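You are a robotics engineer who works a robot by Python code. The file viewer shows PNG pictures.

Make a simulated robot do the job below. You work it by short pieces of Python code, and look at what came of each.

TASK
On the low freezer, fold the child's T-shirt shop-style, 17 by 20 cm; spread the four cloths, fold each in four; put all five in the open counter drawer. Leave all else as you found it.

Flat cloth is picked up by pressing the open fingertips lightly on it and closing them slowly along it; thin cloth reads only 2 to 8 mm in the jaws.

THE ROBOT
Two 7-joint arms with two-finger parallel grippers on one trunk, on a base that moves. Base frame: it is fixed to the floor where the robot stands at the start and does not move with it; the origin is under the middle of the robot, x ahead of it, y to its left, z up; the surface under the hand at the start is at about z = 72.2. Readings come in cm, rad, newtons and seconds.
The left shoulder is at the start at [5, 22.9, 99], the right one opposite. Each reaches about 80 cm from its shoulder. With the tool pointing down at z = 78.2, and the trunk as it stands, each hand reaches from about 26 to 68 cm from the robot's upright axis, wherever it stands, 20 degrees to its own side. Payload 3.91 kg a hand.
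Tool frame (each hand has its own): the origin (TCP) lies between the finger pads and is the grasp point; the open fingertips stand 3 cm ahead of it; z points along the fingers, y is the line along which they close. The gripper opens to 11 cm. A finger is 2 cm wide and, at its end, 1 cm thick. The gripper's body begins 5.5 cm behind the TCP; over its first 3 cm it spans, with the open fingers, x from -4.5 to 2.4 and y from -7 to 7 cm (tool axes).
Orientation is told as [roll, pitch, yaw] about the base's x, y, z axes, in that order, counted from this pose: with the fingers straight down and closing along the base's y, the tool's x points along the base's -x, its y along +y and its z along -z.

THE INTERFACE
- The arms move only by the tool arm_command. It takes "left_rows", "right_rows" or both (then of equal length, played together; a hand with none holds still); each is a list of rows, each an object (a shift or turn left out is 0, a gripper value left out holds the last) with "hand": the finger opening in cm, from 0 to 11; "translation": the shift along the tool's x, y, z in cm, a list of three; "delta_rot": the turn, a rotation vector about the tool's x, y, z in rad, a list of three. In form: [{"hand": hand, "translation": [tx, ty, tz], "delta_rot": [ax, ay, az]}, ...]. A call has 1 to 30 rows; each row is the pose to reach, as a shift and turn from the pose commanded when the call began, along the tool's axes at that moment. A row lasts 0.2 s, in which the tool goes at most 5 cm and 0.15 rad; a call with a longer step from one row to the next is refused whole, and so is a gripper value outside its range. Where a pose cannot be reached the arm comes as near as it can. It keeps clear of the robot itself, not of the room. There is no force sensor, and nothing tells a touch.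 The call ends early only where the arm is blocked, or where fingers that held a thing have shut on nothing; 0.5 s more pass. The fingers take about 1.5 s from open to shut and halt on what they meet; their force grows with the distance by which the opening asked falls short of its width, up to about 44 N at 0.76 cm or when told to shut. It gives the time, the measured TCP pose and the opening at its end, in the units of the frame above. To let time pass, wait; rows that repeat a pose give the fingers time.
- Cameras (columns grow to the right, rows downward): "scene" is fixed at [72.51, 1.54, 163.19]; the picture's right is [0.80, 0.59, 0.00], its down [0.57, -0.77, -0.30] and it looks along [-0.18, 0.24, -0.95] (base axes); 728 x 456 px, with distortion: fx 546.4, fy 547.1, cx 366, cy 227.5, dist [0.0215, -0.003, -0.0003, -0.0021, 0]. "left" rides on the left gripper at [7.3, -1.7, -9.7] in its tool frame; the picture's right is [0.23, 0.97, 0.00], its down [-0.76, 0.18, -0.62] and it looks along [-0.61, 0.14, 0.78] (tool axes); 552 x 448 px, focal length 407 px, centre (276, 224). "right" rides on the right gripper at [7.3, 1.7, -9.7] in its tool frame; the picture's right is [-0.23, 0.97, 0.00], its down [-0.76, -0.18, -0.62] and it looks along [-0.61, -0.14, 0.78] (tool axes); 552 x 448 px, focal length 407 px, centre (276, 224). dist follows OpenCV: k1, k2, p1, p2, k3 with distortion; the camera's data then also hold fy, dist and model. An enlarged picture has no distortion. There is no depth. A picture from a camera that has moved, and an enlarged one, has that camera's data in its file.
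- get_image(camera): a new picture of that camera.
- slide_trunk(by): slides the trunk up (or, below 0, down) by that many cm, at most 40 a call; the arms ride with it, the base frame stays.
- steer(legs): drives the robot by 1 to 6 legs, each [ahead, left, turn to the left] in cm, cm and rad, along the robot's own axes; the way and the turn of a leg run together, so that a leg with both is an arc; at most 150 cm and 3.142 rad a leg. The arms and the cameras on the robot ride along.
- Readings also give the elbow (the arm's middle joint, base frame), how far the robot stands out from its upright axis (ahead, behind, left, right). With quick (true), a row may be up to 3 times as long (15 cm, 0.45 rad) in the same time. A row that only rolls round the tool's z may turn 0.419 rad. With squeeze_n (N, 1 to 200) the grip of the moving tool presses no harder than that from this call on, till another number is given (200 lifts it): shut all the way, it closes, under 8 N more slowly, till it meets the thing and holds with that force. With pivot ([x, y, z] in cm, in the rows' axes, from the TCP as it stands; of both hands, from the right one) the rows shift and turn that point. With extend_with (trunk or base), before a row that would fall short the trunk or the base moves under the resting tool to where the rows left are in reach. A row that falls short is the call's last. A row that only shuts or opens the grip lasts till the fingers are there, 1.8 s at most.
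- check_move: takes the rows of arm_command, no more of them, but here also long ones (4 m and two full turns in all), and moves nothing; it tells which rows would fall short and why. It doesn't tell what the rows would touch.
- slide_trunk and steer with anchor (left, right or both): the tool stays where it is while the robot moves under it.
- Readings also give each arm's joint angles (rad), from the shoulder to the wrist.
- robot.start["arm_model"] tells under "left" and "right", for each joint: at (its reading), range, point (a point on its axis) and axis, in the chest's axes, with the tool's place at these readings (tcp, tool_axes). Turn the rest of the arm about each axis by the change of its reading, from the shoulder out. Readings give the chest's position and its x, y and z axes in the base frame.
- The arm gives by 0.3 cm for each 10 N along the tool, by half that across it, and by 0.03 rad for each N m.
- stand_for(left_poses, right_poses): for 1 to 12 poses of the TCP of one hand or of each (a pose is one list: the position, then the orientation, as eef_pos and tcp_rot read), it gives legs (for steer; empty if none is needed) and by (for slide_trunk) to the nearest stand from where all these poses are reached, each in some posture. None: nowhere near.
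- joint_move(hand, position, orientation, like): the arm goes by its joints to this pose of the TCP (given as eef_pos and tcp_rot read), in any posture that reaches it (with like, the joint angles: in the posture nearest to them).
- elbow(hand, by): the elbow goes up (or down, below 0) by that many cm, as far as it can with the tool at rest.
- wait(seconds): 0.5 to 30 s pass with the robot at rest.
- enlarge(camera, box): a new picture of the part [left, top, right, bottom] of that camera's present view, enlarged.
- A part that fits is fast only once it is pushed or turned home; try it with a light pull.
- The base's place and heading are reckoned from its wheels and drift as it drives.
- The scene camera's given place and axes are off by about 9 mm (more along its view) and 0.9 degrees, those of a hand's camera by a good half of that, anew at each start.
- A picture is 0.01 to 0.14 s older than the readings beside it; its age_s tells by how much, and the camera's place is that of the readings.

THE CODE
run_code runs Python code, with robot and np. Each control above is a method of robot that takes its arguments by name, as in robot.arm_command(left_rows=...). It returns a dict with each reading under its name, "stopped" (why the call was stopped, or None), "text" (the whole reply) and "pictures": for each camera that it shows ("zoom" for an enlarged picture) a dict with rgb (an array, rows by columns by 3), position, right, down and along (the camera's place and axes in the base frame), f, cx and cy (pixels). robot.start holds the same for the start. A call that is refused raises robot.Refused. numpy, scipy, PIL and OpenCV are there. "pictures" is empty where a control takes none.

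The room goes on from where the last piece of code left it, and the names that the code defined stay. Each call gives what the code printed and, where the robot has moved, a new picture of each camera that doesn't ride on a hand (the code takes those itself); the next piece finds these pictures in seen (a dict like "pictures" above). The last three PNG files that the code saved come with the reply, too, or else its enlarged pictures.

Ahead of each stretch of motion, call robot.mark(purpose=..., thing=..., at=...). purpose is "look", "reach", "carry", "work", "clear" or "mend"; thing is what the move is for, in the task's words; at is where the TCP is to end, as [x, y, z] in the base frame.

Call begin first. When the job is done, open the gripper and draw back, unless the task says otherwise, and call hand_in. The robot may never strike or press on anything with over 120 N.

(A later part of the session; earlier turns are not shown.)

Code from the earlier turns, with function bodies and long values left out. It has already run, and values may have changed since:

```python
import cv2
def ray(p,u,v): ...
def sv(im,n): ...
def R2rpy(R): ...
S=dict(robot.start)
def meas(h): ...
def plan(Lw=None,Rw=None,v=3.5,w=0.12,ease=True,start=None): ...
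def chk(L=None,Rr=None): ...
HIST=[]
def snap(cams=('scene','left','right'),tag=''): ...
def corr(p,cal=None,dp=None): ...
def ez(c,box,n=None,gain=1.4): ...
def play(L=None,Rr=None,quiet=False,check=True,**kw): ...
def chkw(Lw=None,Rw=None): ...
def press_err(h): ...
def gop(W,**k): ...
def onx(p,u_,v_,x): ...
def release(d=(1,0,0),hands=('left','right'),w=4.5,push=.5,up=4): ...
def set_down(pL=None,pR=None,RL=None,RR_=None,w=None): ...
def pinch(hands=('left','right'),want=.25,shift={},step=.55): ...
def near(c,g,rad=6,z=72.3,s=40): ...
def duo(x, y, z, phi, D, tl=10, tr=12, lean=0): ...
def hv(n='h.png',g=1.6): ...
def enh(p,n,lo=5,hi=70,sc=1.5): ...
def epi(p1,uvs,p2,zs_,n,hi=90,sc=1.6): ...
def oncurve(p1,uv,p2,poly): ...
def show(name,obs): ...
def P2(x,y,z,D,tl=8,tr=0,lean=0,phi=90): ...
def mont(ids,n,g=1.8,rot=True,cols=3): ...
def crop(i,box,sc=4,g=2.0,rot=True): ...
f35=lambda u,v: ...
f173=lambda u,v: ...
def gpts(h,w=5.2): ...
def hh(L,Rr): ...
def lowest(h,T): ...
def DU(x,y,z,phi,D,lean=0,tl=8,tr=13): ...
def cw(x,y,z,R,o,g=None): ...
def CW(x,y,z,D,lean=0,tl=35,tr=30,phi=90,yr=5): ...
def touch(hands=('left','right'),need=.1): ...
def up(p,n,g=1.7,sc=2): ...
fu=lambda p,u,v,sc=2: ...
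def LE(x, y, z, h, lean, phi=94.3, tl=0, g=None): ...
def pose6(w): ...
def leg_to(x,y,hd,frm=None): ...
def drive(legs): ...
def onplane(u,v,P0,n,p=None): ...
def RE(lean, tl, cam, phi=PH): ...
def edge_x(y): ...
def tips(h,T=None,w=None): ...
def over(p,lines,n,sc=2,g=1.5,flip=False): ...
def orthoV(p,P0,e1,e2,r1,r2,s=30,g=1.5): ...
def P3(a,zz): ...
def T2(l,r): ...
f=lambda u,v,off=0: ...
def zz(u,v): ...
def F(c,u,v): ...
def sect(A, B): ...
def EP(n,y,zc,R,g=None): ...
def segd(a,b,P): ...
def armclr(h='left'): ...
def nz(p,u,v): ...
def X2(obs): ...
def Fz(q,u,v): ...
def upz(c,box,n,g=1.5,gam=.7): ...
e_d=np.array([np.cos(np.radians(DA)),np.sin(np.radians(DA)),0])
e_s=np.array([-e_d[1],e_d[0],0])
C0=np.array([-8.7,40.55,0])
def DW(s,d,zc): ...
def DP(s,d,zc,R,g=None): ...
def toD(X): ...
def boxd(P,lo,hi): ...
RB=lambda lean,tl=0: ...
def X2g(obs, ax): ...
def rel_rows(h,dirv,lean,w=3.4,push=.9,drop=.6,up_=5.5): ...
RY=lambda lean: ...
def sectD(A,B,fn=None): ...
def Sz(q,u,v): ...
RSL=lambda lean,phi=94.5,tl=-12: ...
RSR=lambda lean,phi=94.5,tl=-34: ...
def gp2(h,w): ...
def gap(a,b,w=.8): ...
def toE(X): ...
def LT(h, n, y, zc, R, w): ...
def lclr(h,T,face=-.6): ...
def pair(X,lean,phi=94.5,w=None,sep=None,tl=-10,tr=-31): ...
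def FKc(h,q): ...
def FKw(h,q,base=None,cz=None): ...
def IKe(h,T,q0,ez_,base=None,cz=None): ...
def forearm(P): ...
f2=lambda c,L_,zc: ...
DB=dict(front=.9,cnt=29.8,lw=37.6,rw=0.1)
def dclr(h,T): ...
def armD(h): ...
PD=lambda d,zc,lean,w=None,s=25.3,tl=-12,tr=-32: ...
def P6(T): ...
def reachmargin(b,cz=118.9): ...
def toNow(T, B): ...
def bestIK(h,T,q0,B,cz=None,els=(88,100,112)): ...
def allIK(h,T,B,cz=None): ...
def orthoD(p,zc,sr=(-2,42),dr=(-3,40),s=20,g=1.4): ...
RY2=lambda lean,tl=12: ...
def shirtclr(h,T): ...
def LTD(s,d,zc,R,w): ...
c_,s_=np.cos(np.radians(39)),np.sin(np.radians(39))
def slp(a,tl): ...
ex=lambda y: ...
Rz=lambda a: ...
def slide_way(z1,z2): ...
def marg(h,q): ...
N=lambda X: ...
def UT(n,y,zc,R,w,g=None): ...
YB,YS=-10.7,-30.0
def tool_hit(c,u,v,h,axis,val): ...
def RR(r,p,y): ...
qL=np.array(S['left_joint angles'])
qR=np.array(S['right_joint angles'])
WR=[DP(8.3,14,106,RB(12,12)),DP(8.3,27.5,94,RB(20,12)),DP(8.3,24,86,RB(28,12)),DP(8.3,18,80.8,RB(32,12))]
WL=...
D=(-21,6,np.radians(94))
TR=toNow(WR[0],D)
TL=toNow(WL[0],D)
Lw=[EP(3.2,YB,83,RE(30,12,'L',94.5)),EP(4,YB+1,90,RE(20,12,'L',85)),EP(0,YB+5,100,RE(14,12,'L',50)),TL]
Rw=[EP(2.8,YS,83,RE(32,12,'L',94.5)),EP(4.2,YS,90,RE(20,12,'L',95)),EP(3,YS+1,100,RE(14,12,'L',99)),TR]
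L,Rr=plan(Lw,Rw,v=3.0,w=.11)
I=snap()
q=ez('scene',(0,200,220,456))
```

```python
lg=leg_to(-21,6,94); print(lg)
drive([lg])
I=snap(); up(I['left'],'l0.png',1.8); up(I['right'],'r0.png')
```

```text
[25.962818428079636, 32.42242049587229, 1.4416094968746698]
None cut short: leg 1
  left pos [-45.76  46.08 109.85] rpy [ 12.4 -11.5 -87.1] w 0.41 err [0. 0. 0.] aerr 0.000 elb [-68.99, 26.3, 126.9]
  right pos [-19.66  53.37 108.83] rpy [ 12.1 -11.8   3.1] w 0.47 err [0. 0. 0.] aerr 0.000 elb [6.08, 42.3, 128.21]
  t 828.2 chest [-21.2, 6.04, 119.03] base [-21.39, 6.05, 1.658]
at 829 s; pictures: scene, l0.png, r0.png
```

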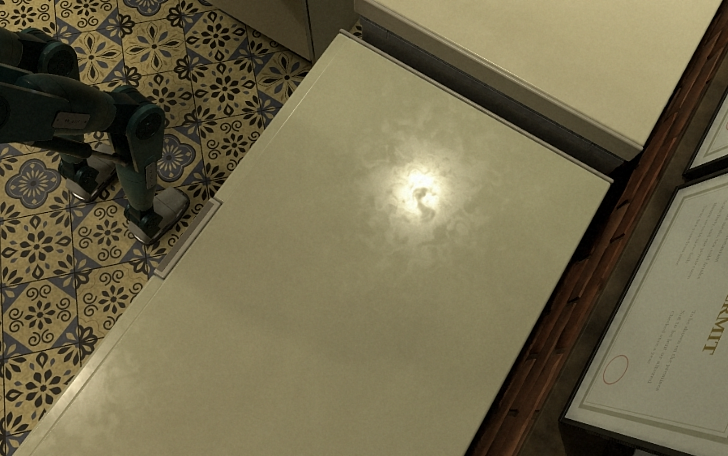

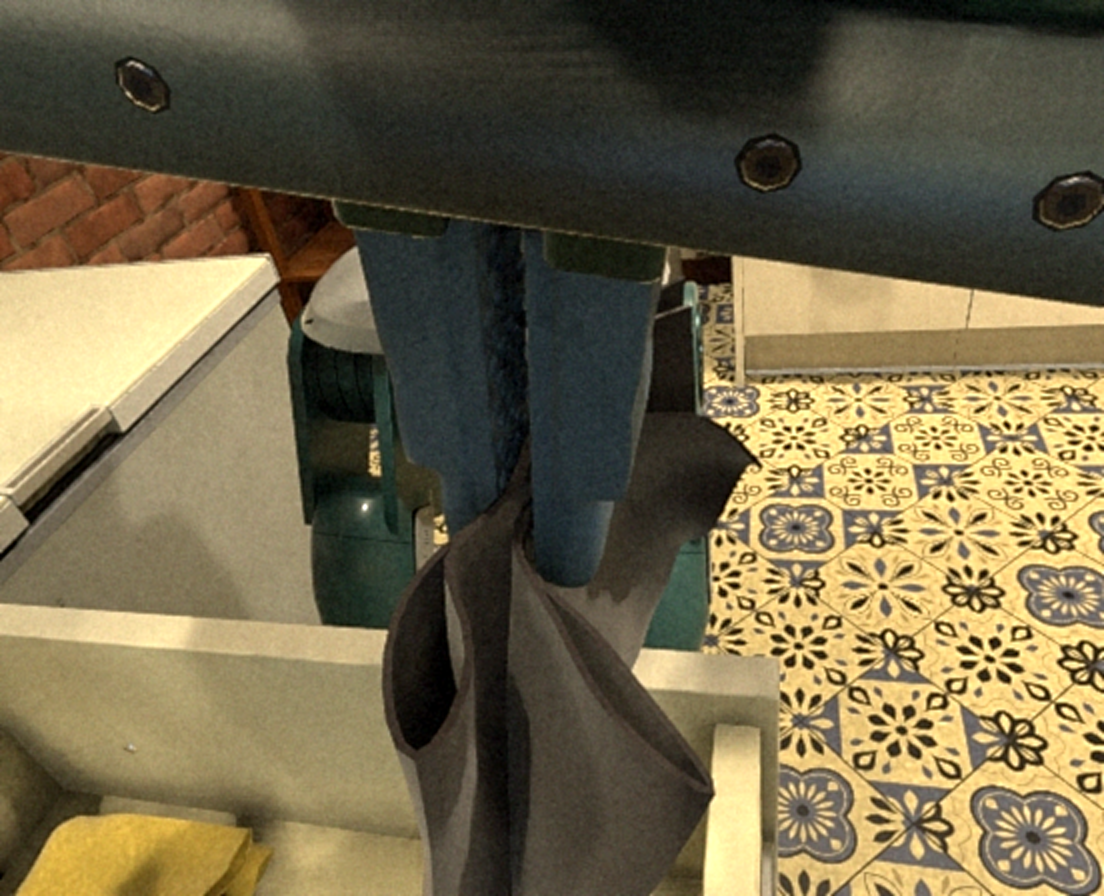

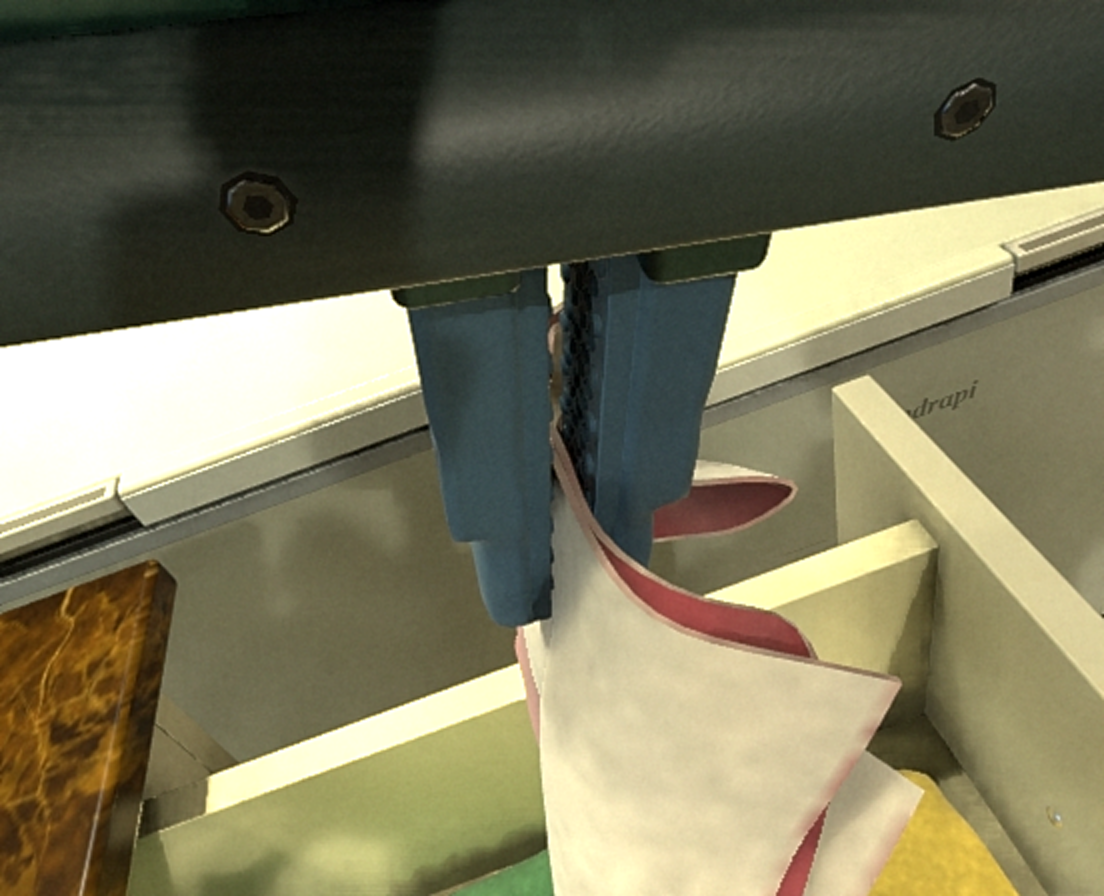

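```python
print(S['text'][-300:])
cl,cr=corr(I['left']),corr(I['right'])
print('R right wall inner top',f2(cr,[(937,546),(770,610),(500,705),(210,815)],90.3))
print('R right wall outer top',f2(cr,[(915,520),(710,598),(510,667),(210,777)],90.3))
print('R front inner top',f2(cr,[(833,388),(1100,725)],91.9),'outer',f2(cr,[(868,376),(1100,613)],91.9))
print('R counter',f2(cr,[(158,562),(100,890)],96))
print('R floor corner',f2(cr,[(925,715)],77.6))
print('L front inner top',f2(cl,[(2,633),(380,668),(778,697)],91.9),'outer',f2(cl,[(2,604),(380,630),(778,658)],91.9))
print('L left wall inner/outer top',f2(cl,[(715,727),(700,893),(760,728),(762,893)],90.3))
print('L yellow',f2(cl,[(75,817),(250,828),(273,850)],79))
print(DB, np.round(toD(cr['position']),1), np.round(toD(cl['position']),1))
```

```text
6, -1.504, 1.403, -1.339, 1.717, -1.892]
right_elbow: [34.9, -26.43, 106.8]
trunk travel left (down, up): [-21.0, 29.3]
robot x, y, heading: [-0.33, -0.03, 0.002]
stands out: [51.0, 30.0, 60.0, 32.0]
chest position: [0.01, -0.01, 99.01]
chest axes: [[1.0, 0.0, 0.0], [0.0, 1.0, 0.0], [0.0, 0.0, 1.0]]
R right wall inner top [[0.6, 1.06], [0.91, 7.88], [1.05, 18.64], [1.53, 30.11]]
R right wall outer top [[-0.86, 1.1], [-0.48, 9.74], [-0.42, 17.98], [-0.06, 30.29]]
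R front inner top [[-7.83, 1.0], [9.13, 1.34]] outer [[-7.84, -0.64], [5.97, -1.06]]
R counter [[-6.52, 30.12], [6.37, 29.7]]
R floor corner [[0.7, 0.87]]
L front inner top [[5.43, 1.14], [24.69, 0.8], [39.9, 0.22]] outer [[3.9, -0.46], [23.9, -1.02], [39.86, -1.44]]
L left wall inner/outer top [[37.71, 0.66], [37.74, 6.52], [39.29, 0.49], [39.59, 6.2]]
L yellow [[3.3, 3.47], [13.8, 2.42], [15.66, 3.26]]
{'front': 0.9, 'cnt': 29.8, 'lw': 37.6, 'rw': 0.1} [ 18.6  13.6 116.8] [ 40.2  17.9 117.1]
at 829 s; pictures: none, as the robot has not moved
```

```python
C0=C0+0.45*e_s+0.2*e_d; DA=96.0
e_d=np.array([np.cos(np.radians(DA)),np.sin(np.radians(DA)),0]); e_s=np.array([-e_d[1],e_d[0],0])
print(C0,e_s,e_d)
print('R right wall inner top',f2(cr,[(937,546),(770,610),(500,705),(210,815)],90.3),'counter',f2(cr,[(158,562),(100,890)],96))
print('L front inner top',f2(cl,[(2,633),(380,668),(778,697)],91.9),f2(cl,[(715,727),(700,893)],90.3))
DB.update(front=1.0,lw=37.2,rw=.2,cnt=29.7)
print(np.round(toD(tips('right')) if False else toD(meas('right')[0]+2.95*meas('right')[1][:,2]),1))
Rw=[DP(8.4,21.5,101,RB(17,12)),DP(8.4,26.3,94.3,RB(22,12))]
L,Rr=plan(None,Rw,v=2.5); print(len(Rr),chk(None,Rr)[:300]); print(dclr('right',Rr)); print(hh(None,Rr))
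```

```text
[-9.16430462 40.71407687  0.        ] [-0.9945219  -0.10452846  0.        ] [-0.10452846  0.9945219   0.        ]
R right wall inner top [[0.13, 0.86], [0.26, 7.69], [0.12, 18.45], [0.3, 29.93]] counter [[-7.75, 29.73], [5.14, 29.64]]
L front inner top [[4.95, 1.07], [24.22, 1.24], [39.43, 1.06]] [[37.23, 1.44], [37.11, 7.3]]
[  8.5  14.3 106. ]
8 every row is in reach
[[18.2 16.8 29.7 16.2 27.5]
 [18.9 15.7 28.7 13.7 26.2]
 [19.2 14.3 27.4 11.1 24.6]
 [18.6 12.8 26.1  8.6 22.9]
 [18.  11.3 24.6  6.1 21. ]
 [17.6  9.7 23.1  3.8 18.8]
 [17.4  8.5 21.7  2.2 16.7]
 [17.4  8.1 21.2  1.8 15.9]]
[ 9.3  9.1  9.4 10.3 11.6 12.6 12.3 12.3]
at 830 s; pictures: scene
```

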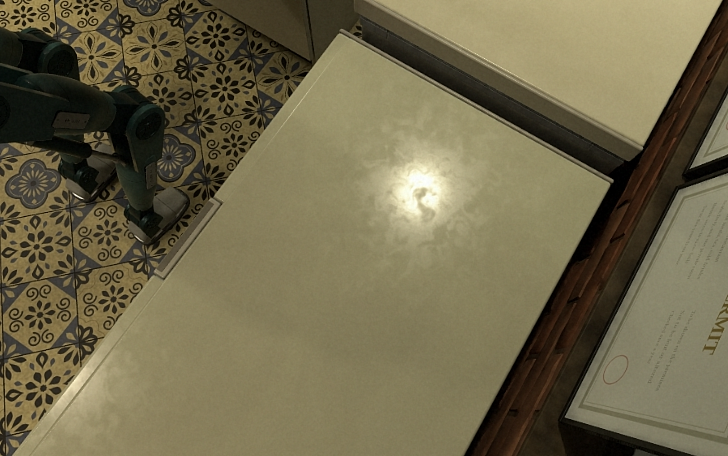

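```python
robot.mark(purpose='carry',thing='striped cloth',at=list(DP(8.4,18,81,RB(32,12))[0]))
Rw=[DP(8.4,21.5,101,RB(21,12)),DP(8.4,26.5,93.8,RB(31,12))]
L,Rr=plan(None,Rw,v=2.4); print(dclr('right',Rr)[-3:]); play(None,Rr); print(armD('right'),S['right_joint angles'])
I=snap(('left','right')); up(I['right'],'r0.png')
```

```text
[[16.5  9.1 22.2  3.2 17.9]
 [16.1  8.1 20.9  2.1 15.9]
 [15.8  7.8 20.5  1.7 15.2]]
  left pos [-45.68  46.09 109.84] rpy [ 12.3 -11.5 -87.1] w 0.41 err [ 0.08  0.01 -0.01] aerr 0.002 elb [-68.9, 26.4, 126.9]
  right pos [-20.8   64.67  96.29] rpy [ 31.6 -10.1  -0.3] w 0.47 err [-0.06  0.02  0.02] aerr 0.003 elb [2.99, 43.99, 121.0]
  t 833.4 chest [-21.14, 6.05, 119.03] base [-21.36, 6.04, 1.658]
[24.9 24.9 32.7 21.5] [1.658, 0.202, -1.916, 1.41, -2.03, 1.297, -0.183]
at 834 s; pictures: scene, r0.png
```

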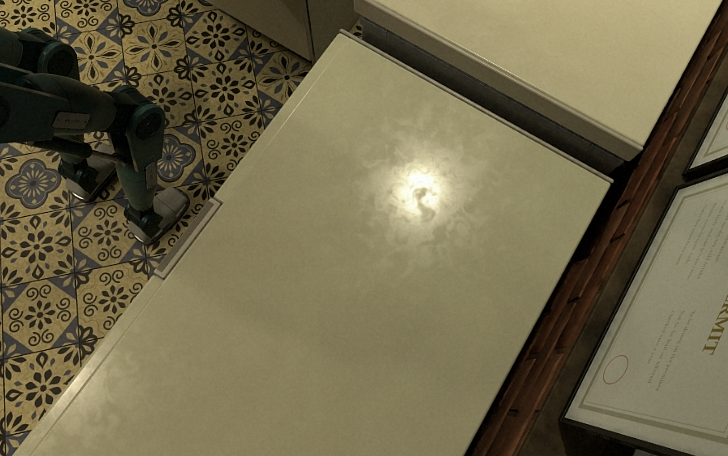

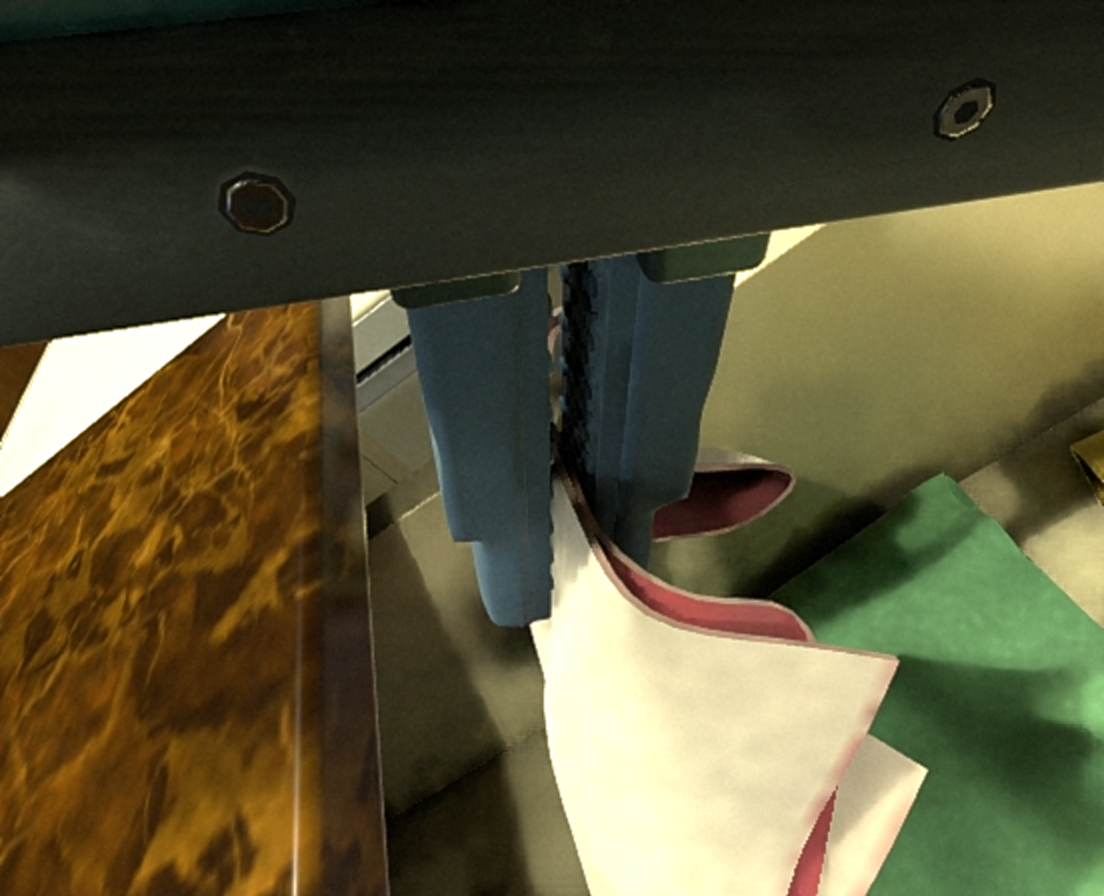

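```python
cr=corr(I['right']); pr,Rq=meas('right')
def along(c,u,v,h,anchor,Ls):
    p,R=meas(h); d=R.T@ray(*F(c,u,v)); o=R.T@(c['position']-p); ts=np.linspace(3,30,2701); P=o+ts[:,None]*d; dist=np.linalg.norm(P-anchor,axis=1)
    out=[]
    for L_ in Ls:
        idx=np.where(np.diff(np.sign(dist-L_)))[0]
        out.append([(np.round(P[i],1).tolist(),np.round(toD(R@P[i]+p),1).tolist()) for i in idx])
    return round(dist.min(),2),out
print('top corner',along(cr,897,658,'right',np.array([1,0,.6]),[5.6,6.0]))
print('low corner',along(cr,926,770,'right',np.array([1,0,2.]),[5.8,6.2]))
print('far low loop',along(cr,795,478,'right',np.array([-1,0,1.8]),[5.6,6.0]))
print('green',f2(cr,[(945,475),(775,595),(1103,635)],78.8),'yellow',f2(cr,[(1072,447)],79))
print('wall/floor',f2(cr,[(390,815),(540,733),(1103,398)],77.6), 'counter',f2(cr,[(318,300),(325,890)],96))
print(np.round(toD(cr['position']),1))
```

```text
top corner (np.float64(4.42), [[([4.9, -1.7, -3.1], [14.5, 22.6, 97.2]), ([2.9, -4.8, 2.7], [11.4, 22.6, 91.0])], [([5.1, -1.4, -3.6], [14.8, 22.6, 97.7]), ([2.8, -5.1, 3.2], [11.1, 22.6, 90.5])]])
low corner (np.float64(5.37), [[([5.3, -2.5, -0.9], [14.5, 23.0, 94.8]), ([4.6, -4.5, 2.9], [12.9, 23.2, 90.7])], [([5.5, -2.1, -1.7], [14.8, 22.9, 95.7]), ([4.4, -4.9, 3.7], [12.6, 23.2, 89.9])]])
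far low loop (np.float64(4.1), [[([2.4, -2.1, -2.1], [11.8, 22.4, 96.6]), ([-1.4, -5.2, 3.7], [7.0, 22.3, 90.7])], [([2.7, -1.9, -2.6], [12.2, 22.4, 97.0]), ([-1.6, -5.5, 4.2], [6.6, 22.3, 90.3])]])
green [[0.46, 17.89], [1.1, 24.9], [7.49, 17.7]] yellow [[2.12, 14.51]]
wall/floor [[-0.05, 43.43], [0.24, 35.74], [0.22, 12.18]] counter [[-2.24, 29.81], [12.95, 29.89]]
[ 17.8  22.6 103.8]
at 834 s; pictures: none, as the robot has not moved
```

```python
Rw=[DP(8.4,27.3,91.6,RB(33,12)),DP(8.4,26.2,90.6,RB(32,12)),DP(8.4,24.4,89.7,RB(29,12)),DP(8.4,22.0,88.2,RB(25,12)),DP(8.4,19.9,86.1,RB(21,12))]
L,Rr=plan(None,Rw,v=1.3); print(len(Rr)); c_=dclr('right',Rr); print(c_.min(0)); assert c_[:,:4].min()>1.0
play(None,Rr); print(armD('right'),S['right_joint angles'])
I=snap(('right',)); up(I['right'],'r0.png')
```

```text
10
[ 8.6  5.9 17.6  1.   7.7]
Traceback (most recent call last):
  File "code356", line 2, in <module>
    L,Rr=plan(None,Rw,v=1.3); print(len(Rr)); c_=dclr('right',Rr); print(c_.min(0)); assert c_[:,:4].min()>1.0
                                                                                            ^^^^^^^^^^^^^^^^^^
AssertionError
at 834 s; pictures: none, as the robot has not moved
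```

```python
Rw[0]=DP(8.4,27.0,91.6,RB(33,12)); Rw[1]=DP(8.4,26.0,90.55,RB(32,12))
L,Rr=plan(None,Rw,v=1.3); c_=dclr('right',Rr); print(len(Rr),c_.min(0)); assert c_[:,:4].min()>1.1
play(None,Rr); print(armD('right'),S['right_joint angles'])
I=snap(('right',)); up(I['right'],'r0.png')
```

```text
10 [ 8.6  5.9 17.6  1.3  7.7]
  left pos [-45.67  46.09 109.85] rpy [ 12.3 -11.5 -87.1] w 0.41 err [0.09 0.01 0.  ] aerr 0.002 elb [-68.9, 26.4, 126.9]
  right pos [-20.05  58.57  88.78] rpy [ 21.3 -11.3   1.7] w 0.47 err [ 0.05  0.04 -0.01] aerr 0.003 elb [3.51, 44.02, 117.41]
  t 836.3 chest [-21.13, 6.04, 119.03] base [-21.36, 6.04, 1.658]
[18.2 19.6 29.  20.1] [1.543, 0.218, -1.95, 1.494, -1.991, 1.311, -0.134]
at 837 s; pictures: scene, r0.png
```

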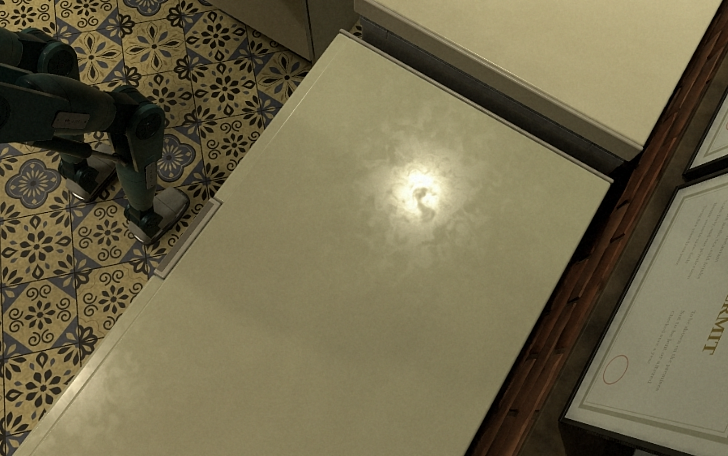

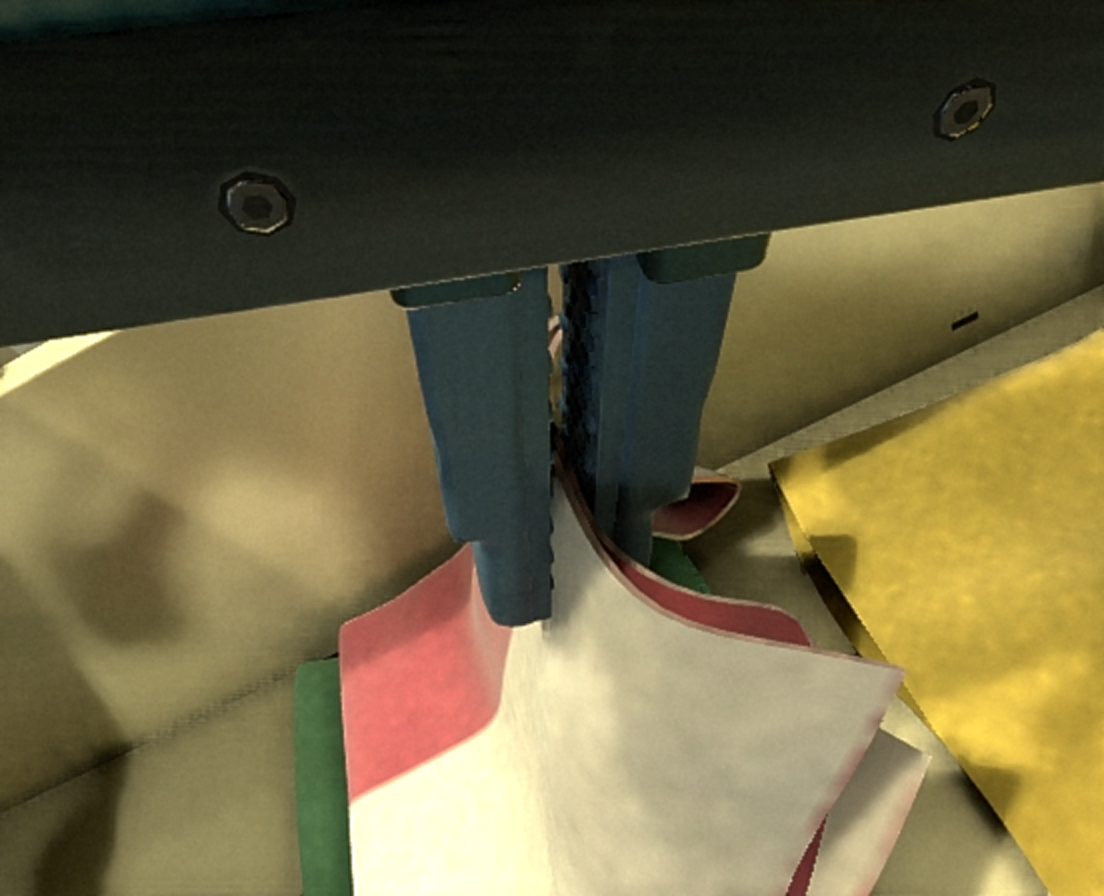

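```python
cr=corr(I['right']); print(np.round(toD(cr['position']),1))
for zc in(79.6,80.3,81): print(zc,f2(cr,[(342,628),(352,803),(352,893),(470,545),(500,710)],zc))
print('green',f2(cr,[(297,665),(302,893),(680,542)],78.8),'yellow',f2(cr,[(770,465),(905,690),(1040,890)],79.2))
print('top corner',along(cr,905,668,'right',np.array([1,0,.6]),[5.7]))
print('low corner',along(cr,930,757,'right',np.array([1,0,2.]),[5.9]))
print('far low loop',along(cr,740,485,'right',np.array([-1,0,1.8]),[5.7]))
```

```text
[17.9 17.8 96.6]
79.6 [[1.06, 28.12], [6.72, 28.03], [8.87, 28.13], [0.25, 23.6], [6.07, 23.73]]
80.3 [[1.75, 27.7], [7.18, 27.61], [9.24, 27.7], [0.97, 23.36], [6.55, 23.49]]
81 [[2.44, 27.28], [7.63, 27.19], [9.61, 27.28], [1.69, 23.13], [7.04, 23.24]]
green [[0.87, 30.25], [7.92, 30.01], [3.0, 17.83]] yellow [[2.21, 14.63], [9.58, 14.95], [13.73, 14.92]]
top corner (np.float64(4.59), [[([5.0, -1.7, -3.0], [14.5, 16.6, 90.0]), ([3.2, -4.8, 2.7], [11.5, 15.6, 84.0])]])
low corner (np.float64(5.42), [[([5.3, -2.5, -1.1], [14.4, 16.5, 87.8]), ([4.5, -4.7, 3.0], [12.7, 15.9, 83.5])]])
far low loop (np.float64(3.28), [[([2.6, -1.3, -2.4], [12.0, 17.0, 90.0]), ([-2.1, -4.6, 4.9], [5.8, 16.1, 83.1])]])
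at 837 s; pictures: none, as the robot has not moved
```

```python
pc=[p for p in HIST if p['cam']=='right'][-2]; c2=corr(pc)
def hitd(c,u,v,dv):
    d=ray(*F(c,u,v)); o=c['position']; t=(dv-(o-C0)@e_d)/(d@e_d); return np.round(toD(o+t*d),2)
print('counter lower edge',[hitd(c2,u,v,29.85) for u,v in((352,297),(368,600),(385,890))])
for lean in(50,58,65):
    W=[DP(8.4,23.5,89.6,RB(38,12)),DP(8.4,27,91.0,RB(lean-4,12)),DP(8.4,28.3,90.6,RB(lean,12)),DP(8.4,27,89,RB(lean-6,12)),DP(8.4,22,86.5,RB(28,12))]
    print(lean,chkw(None,W)[:200]); print(dclr('right',W)[1:4].tolist())
```

```text
counter lower edge [array([-4.6 , 29.85, 94.51]), array([ 7.53, 29.85, 94.81]), array([12.72, 29.85, 94.91])]
50 every row is in reach
[[11.7, 5.9, 18.4, 1.4, 12.1], [11.8, 5.6, 18.1, 0.4, 11.6], [11.4, 5.6, 17.8, 2.2, 10.1]]
58 every row is in reach
[[9.8, 5.6, 18.0, 1.6, 12.0], [8.7, 5.6, 17.6, 0.4, 11.2], [8.9, 5.6, 17.5, 2.4, 10.0]]
65 every row is in reach
[[7.1, 5.6, 17.6, 1.7, 11.0], [5.6, 5.6, 17.1, 0.5, 9.9], [6.2, 5.6, 17.0, 2.4, 9.4]]
at 837 s; pictures: scene
```

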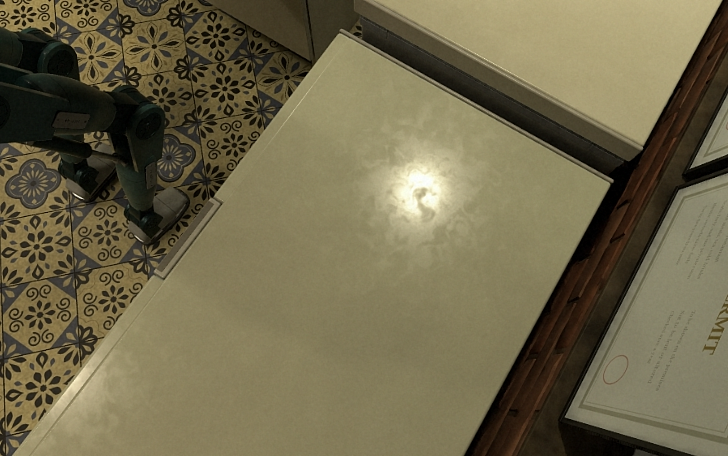

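```python
RP=[p for p in HIST if p['cam']=='right']; c1=corr(RP[-3]); c2=corr(RP[-2]); print(np.round(toD(c1['position']),1),np.round(toD(c2['position']),1))
def line2(c,uvs):
    o=toD(c['position']); out=[]
    for u,v in uvs:
        d=ray(*F(c,u,v)); out.append(np.array([d@e_d,d[2]]))
    m=np.mean([x/np.linalg.norm(x) for x in out],0); return o[1:],m
def isect(a,b):
    t=np.linalg.solve(np.stack([a[1],-b[1]],1),b[0]-a[0]); return np.round(a[0]+t[0]*a[1],2)
print('lower',isect(line2(c1,[(176,585),(152,740),(128,890)]),line2(c2,[(352,297),(368,600),(385,890)])))
print('upper',isect(line2(c1,[(158,565),(100,890)]),line2(c2,[(318,300),(325,890)])))
im=RP[-3]['rgb'][::-1,::-1][265:448,0:150]; sv(cv2.resize(np.clip((im/255.)**.6*255*1.4,0,255).astype(np.uint8),None,fx=5,fy=5,interpolation=cv2.INTER_CUBIC),'a.png')
im=RP[-2]['rgb'][::-1,::-1][135:320,110:260]; sv(cv2.resize(np.clip((im/255.)**.6*255*1.4,0,255).astype(np.uint8),None,fx=5,fy=5,interpolation=cv2.INTER_CUBIC),'b.png')
```

```text
[ 17.8  13.9 116.8] [ 17.8  22.6 103.8]
lower [28.01 97.05]
upper [28.89 97.03]
at 837 s; pictures: a.png, b.png
```

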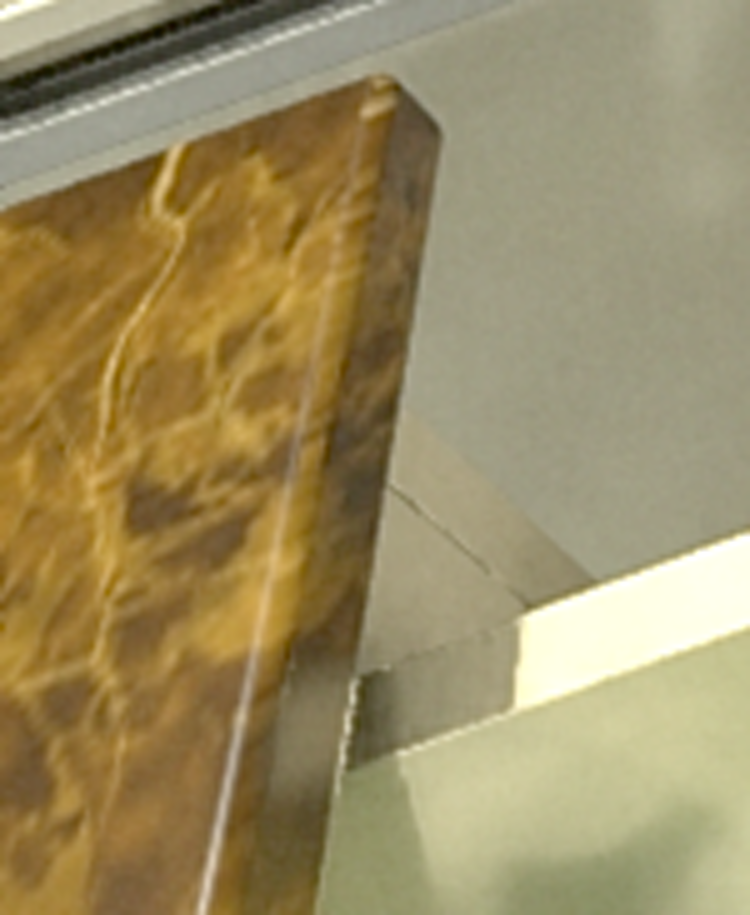

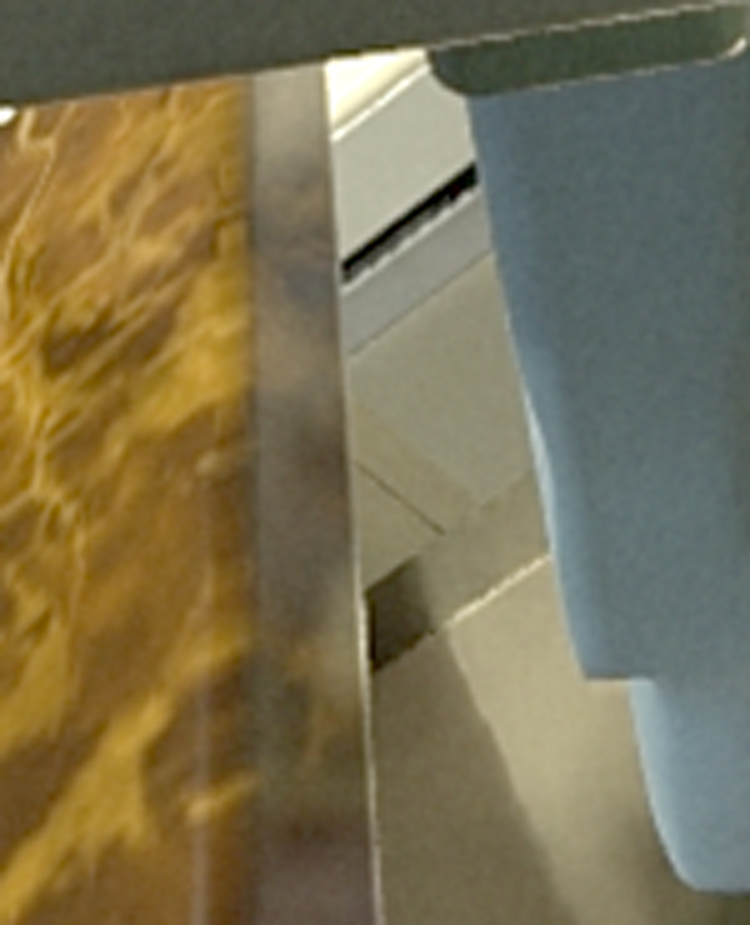

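```python
robot.mark(purpose='mend',thing='striped cloth (spine came down short)',at=list(DP(8.4,21,86.2,RB(20,12))[0]))
Rw=[DP(8.4,22.6,88.9,RB(30,12)),DP(8.4,25.2,91.4,RB(41,12)),DP(8.4,27.3,92.6,RB(50,12)),DP(8.4,28.55,92.1,RB(53,12)),DP(8.4,28.85,90.9,RB(53,12)),DP(8.4,27.8,90.0,RB(49,12)),DP(8.4,25.8,89.3,RB(41,12)),DP(8.4,23.3,88.1,RB(30,12)),DP(8.4,20.9,86.2,RB(19,12))]
L,Rr=plan(None,Rw,v=1.4,w=.1); print(len(Rr),chk(None,Rr)[:200])
def cntclr(T):
    o=[]
    for p,R,g in T:
        G=np.vstack([gpts('right',.5),[[x,s_*2.3,z_] for x in(-1,1) for s_ in(-1,1) for z_ in(.5,-1,-3,-5)]]); P=toD(G@R.T+p)
        o.append(boxd(P,(-8,29.7,93.6),(90,90,96.1)).min())
    return np.round(o,1)
print(cntclr(Rr)); print(dclr('right',Rr).min(0))
assert cntclr(Rr).min()>1.0
play(None,Rr); print(armD('right'),S['right_joint angles'])
I=snap(('right',)); up(I['right'],'r0.png')
```

```text
16 every row is in reach
[5.9 5.7 5.7 5.6 4.3 2.9 1.5 0.4 1.2 2.2 3.4 4.6 4.8 4.6 4.6 4.7]
[ 8.8  5.6 17.7  0.   7.9]
Traceback (most recent call last):
  File "code361", line 11, in <module>
    assert cntclr(Rr).min()>1.0
           ^^^^^^^^^^^^^^^^^^^^
AssertionError
at 837 s; pictures: scene
```

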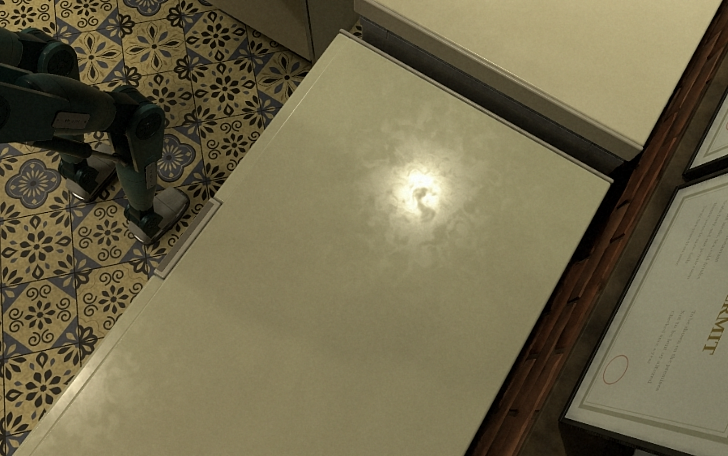

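```python
Rw[2]=DP(8.4,27.0,92.5,RB(50,12)); Rw[3]=DP(8.4,28.15,91.95,RB(54,12)); Rw[4]=DP(8.4,28.75,90.8,RB(55,12)); Rw[5]=DP(8.4,27.8,89.9,RB(50,12))
L,Rr=plan(None,Rw,v=1.4,w=.1); print(len(Rr),cntclr(Rr))
assert cntclr(Rr).min()>=.8
play(None,Rr); print(armD('right'),S['right_joint angles'])
I=snap(('right',)); up(I['right'],'r0.png')
```

```text
16 [5.9 5.7 5.7 5.6 4.2 2.8 1.7 0.8 1.4 2.4 3.4 4.5 4.8 4.6 4.6 4.7]
  left pos [-45.67  46.09 109.85] rpy [ 12.3 -11.5 -87.1] w 0.41 err [0.09 0.01 0.  ] aerr 0.002 elb [-68.99, 26.41, 127.1]
  right pos [-20.24  59.58  88.91] rpy [ 19.6 -11.3   2.2] w 0.47 err [-0.03 -0.04 -0.02] aerr 0.005 elb [2.91, 44.0, 117.5]
  t 840.1 chest [-21.11, 6.04, 119.36] base [-21.36, 6.04, 1.658]
[19.4 20.  29.1 19. ] [1.534, 0.201, -1.941, 1.422, -1.951, 1.299, -0.202]
at 840 s; pictures: scene, r0.png
```

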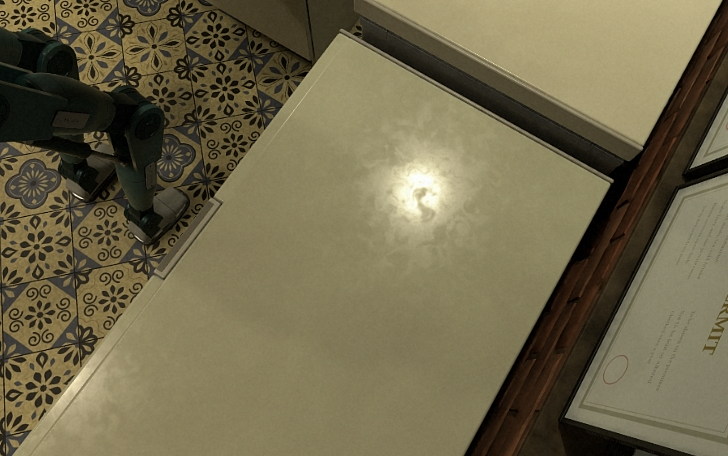

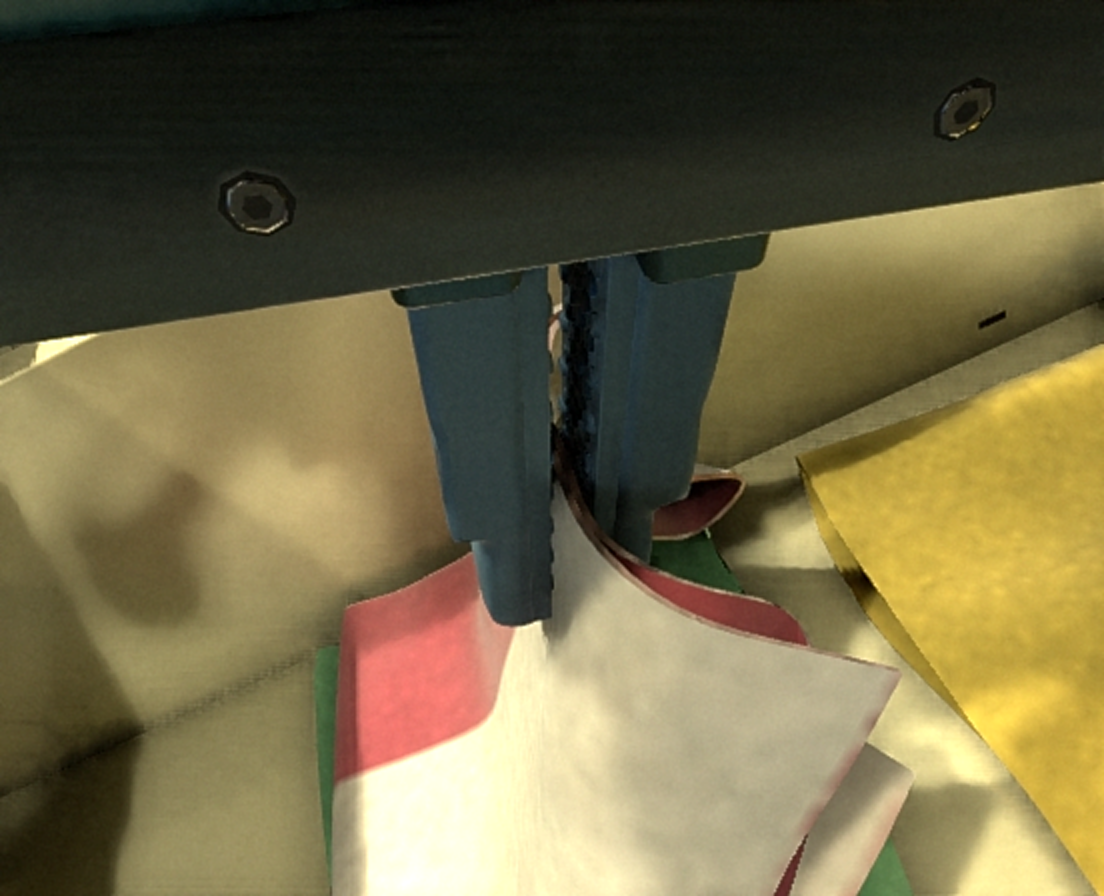

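```python
cr=corr(I['right']); print(np.round(toD(cr['position']),1))
for zc in(79.8,80.5): print(zc,f2(cr,[(346,607),(335,783),(333,893),(470,553),(490,715)],zc))
print('green',f2(cr,[(317,650),(330,880),(706,532),(905,880)],78.8),'yellow',f2(cr,[(798,459),(905,640),(1085,890)],79.2))
print('top corner',along(cr,900,670,'right',np.array([1,0,.6]),[5.7]))
print('low corner',along(cr,912,773,'right',np.array([1,0,2.]),[5.9]))
print('far low loop',along(cr,745,483,'right',np.array([-1,0,1.8]),[5.7]))
```

```text
[17.9 19.  96.8]
79.8 [[0.78, 28.58], [6.33, 29.09], [8.99, 29.2], [0.88, 24.4], [6.34, 24.74]]
80.5 [[1.48, 28.19], [6.81, 28.67], [9.36, 28.78], [1.58, 24.18], [6.81, 24.5]]
green [[0.96, 30.21], [8.13, 29.87], [3.01, 17.84], [12.71, 17.59]] yellow [[2.29, 14.64], [8.49, 15.07], [13.98, 14.98]]
top corner (np.float64(4.53), [[([5.1, -1.6, -3.1], [14.6, 17.7, 90.2]), ([3.2, -4.8, 2.8], [11.6, 16.5, 84.1])]])
low corner (np.float64(5.29), [[([5.5, -2.2, -1.2], [14.6, 17.8, 88.2]), ([4.5, -4.5, 3.5], [12.7, 17.1, 83.3])]])
far low loop (np.float64(3.33), [[([2.6, -1.4, -2.4], [12.1, 18.0, 90.2]), ([-2.1, -4.7, 4.8], [6.0, 16.9, 83.3])]])
at 840 s; pictures: none, as the robot has not moved
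```

```python
robot.mark(purpose='carry',thing='striped cloth',at=list(DP(8.4,17.1,80.3,RB(12,12))[0]))
Rw=[DP(8.4,19.1,84.8,RB(14,12)),DP(8.4,17.7,82.6,RB(10,12))]
L,Rr=plan(None,Rw,v=1.2,w=.08); print(len(Rr),dclr('right',Rr).min(0),cntclr(Rr).min())
play(None,Rr); print(armD('right'))
I=snap(('right',)); up(I['right'],'r0.png')
```

```text
5 [ 7.8  5.6 17.1  5.   4.5] 5.0
  left pos [-45.67  46.09 109.85] rpy [ 12.3 -11.5 -87.1] w 0.41 err [0.09 0.01 0.  ] aerr 0.002 elb [-68.99, 26.41, 127.1]
  right pos [-19.95  56.94  85.42] rpy [ 10.5 -11.7   3.8] w 0.47 err [-0.02  0.06 -0.02] aerr 0.005 elb [2.51, 43.8, 115.31]
  t 842.0 chest [-21.11, 6.04, 119.36] base [-21.36, 6.04, 1.658]
[17.5 17.6 27.7 17.5]
at 842 s; pictures: scene, r0.png
```

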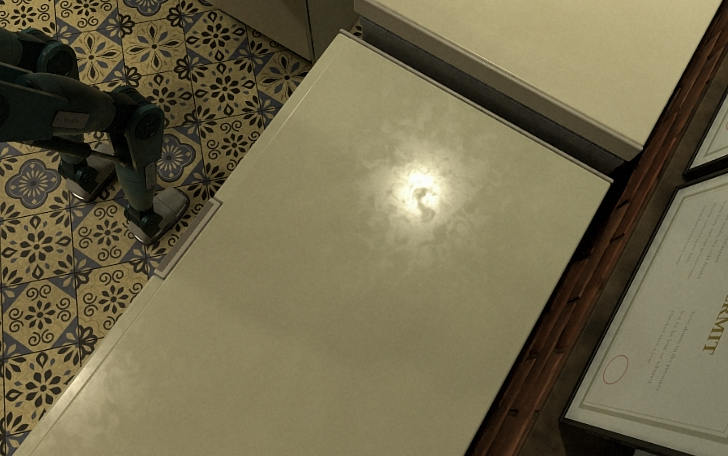

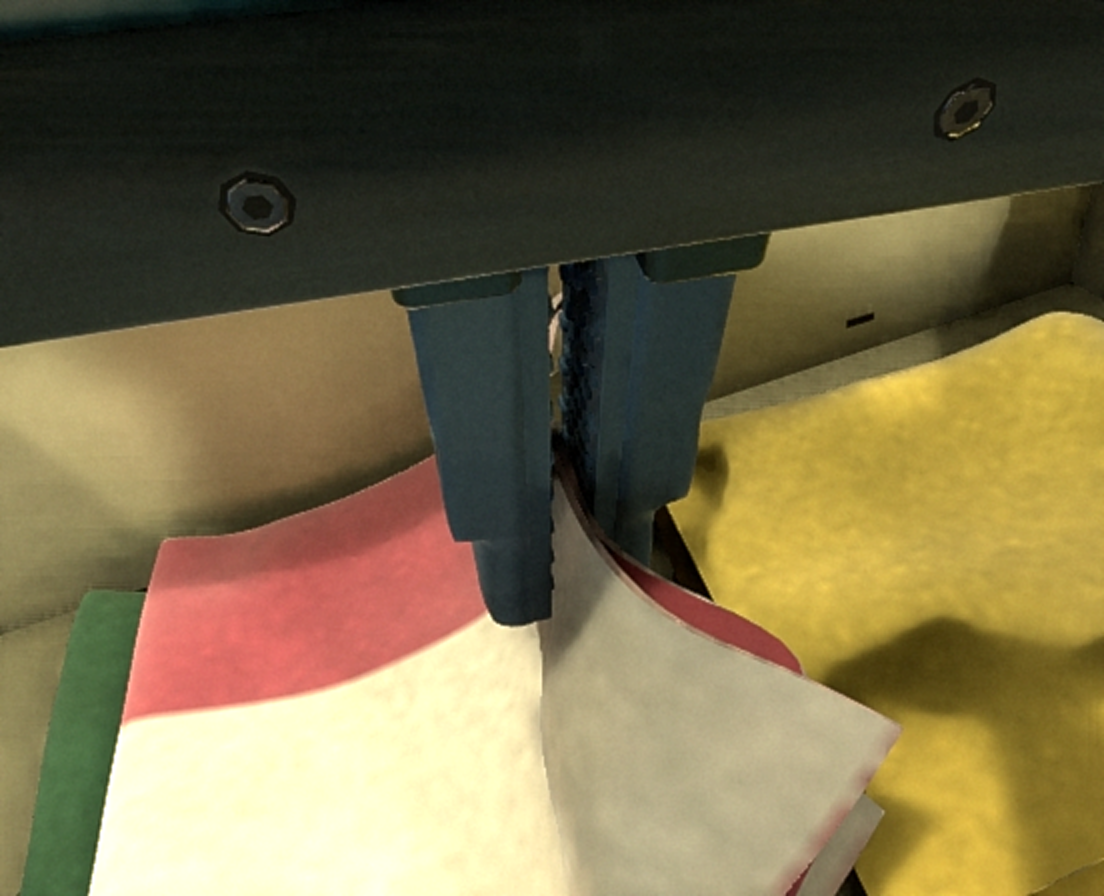

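```python
cr=corr(I['right']); print(np.round(toD(cr['position']),1))
for zc in(79.8,80.5): print(zc,f2(cr,[(162,540),(122,722),(90,893),(435,457),(485,612)],zc))
print('green',f2(cr,[(88,592),(25,893)],78.8),'yellow',f2(cr,[(668,508),(865,893)],79.2))
print('top corner',along(cr,900,728,'right',np.array([1,0,.6]),[5.7,6.0]))
print('low corner',along(cr,884,812,'right',np.array([1,0,2.]),[5.9]))
z1=upz('right',(70,0,310,230),'z1.png',1.5,.65)
```

```text
[17.9 17.6 93.3]
79.8 [[0.83, 27.5], [6.31, 27.6], [9.86, 27.55], [1.08, 19.99], [6.6, 19.55]]
80.5 [[1.71, 26.99], [6.91, 27.08], [10.27, 27.04], [1.95, 19.87], [7.18, 19.45]]
green [[0.72, 30.14], [8.81, 29.7]] yellow [[4.87, 14.9], [13.7, 14.83]]
top corner (np.float64(4.78), [[([5.4, -1.6, -2.7], [14.9, 15.4, 86.6]), ([4.0, -4.3, 2.7], [12.4, 13.6, 81.2])], [([5.5, -1.4, -3.1], [15.1, 15.6, 87.1]), ([3.9, -4.6, 3.2], [12.2, 13.5, 80.7])]])
low corner (np.float64(5.22), [[([5.7, -1.9, -1.1], [14.8, 15.5, 85.0]), ([4.9, -4.0, 3.9], [13.0, 14.1, 80.0])]])
at 842 s; pictures: z1.png
```

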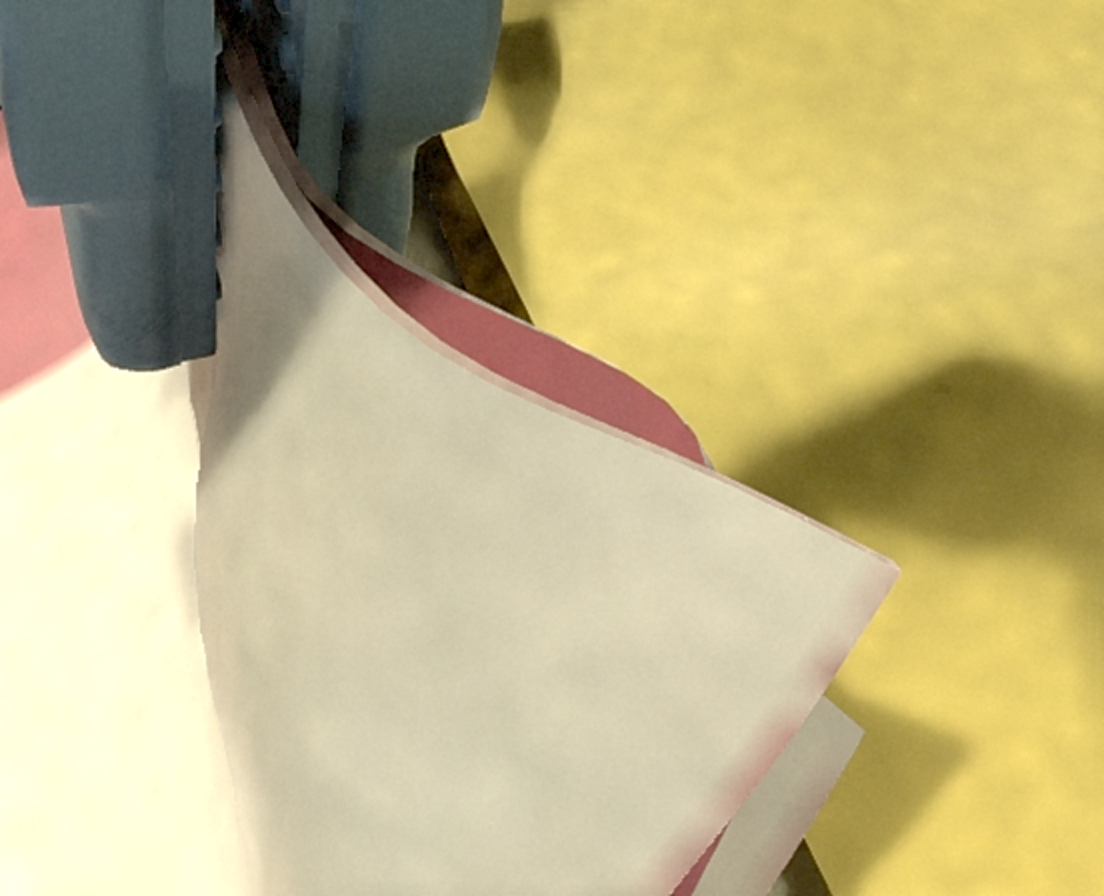

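```python
Rw=[DP(8.3,17.15,81.7,RB(9,12)),DP(8.2,16.7,80.6,RB(11,12))]
L,Rr=plan(None,Rw,v=.8,w=.08); print(len(Rr),dclr('right',Rr).min(0))
play(None,Rr); print(armD('right'))
I=snap(('right',)); up(I['right'],'r0.png'); z1=upz('right',(70,0,310,230),'z1.png',1.5,.65)
```

```text
4 [ 6.3  5.4 16.8  6.6  2.5]
  left pos [-45.67  46.07 109.85] rpy [ 12.4 -11.5 -87.1] w 0.41 err [ 0.09 -0.01  0.  ] aerr 0.000 elb [-68.99, 26.41, 127.1]
  right pos [-19.67  55.89  83.53] rpy [ 11.3 -11.5   3.7] w 0.47 err [-0.05  0.04  0.1 ] aerr 0.005 elb [2.8, 43.59, 114.39]
  t 843.1 chest [-21.11, 6.02, 119.36] base [-21.36, 6.04, 1.658]
[15.3 16.  27.  18. ]
at 843 s; pictures: scene, r0.png, z1.png
```

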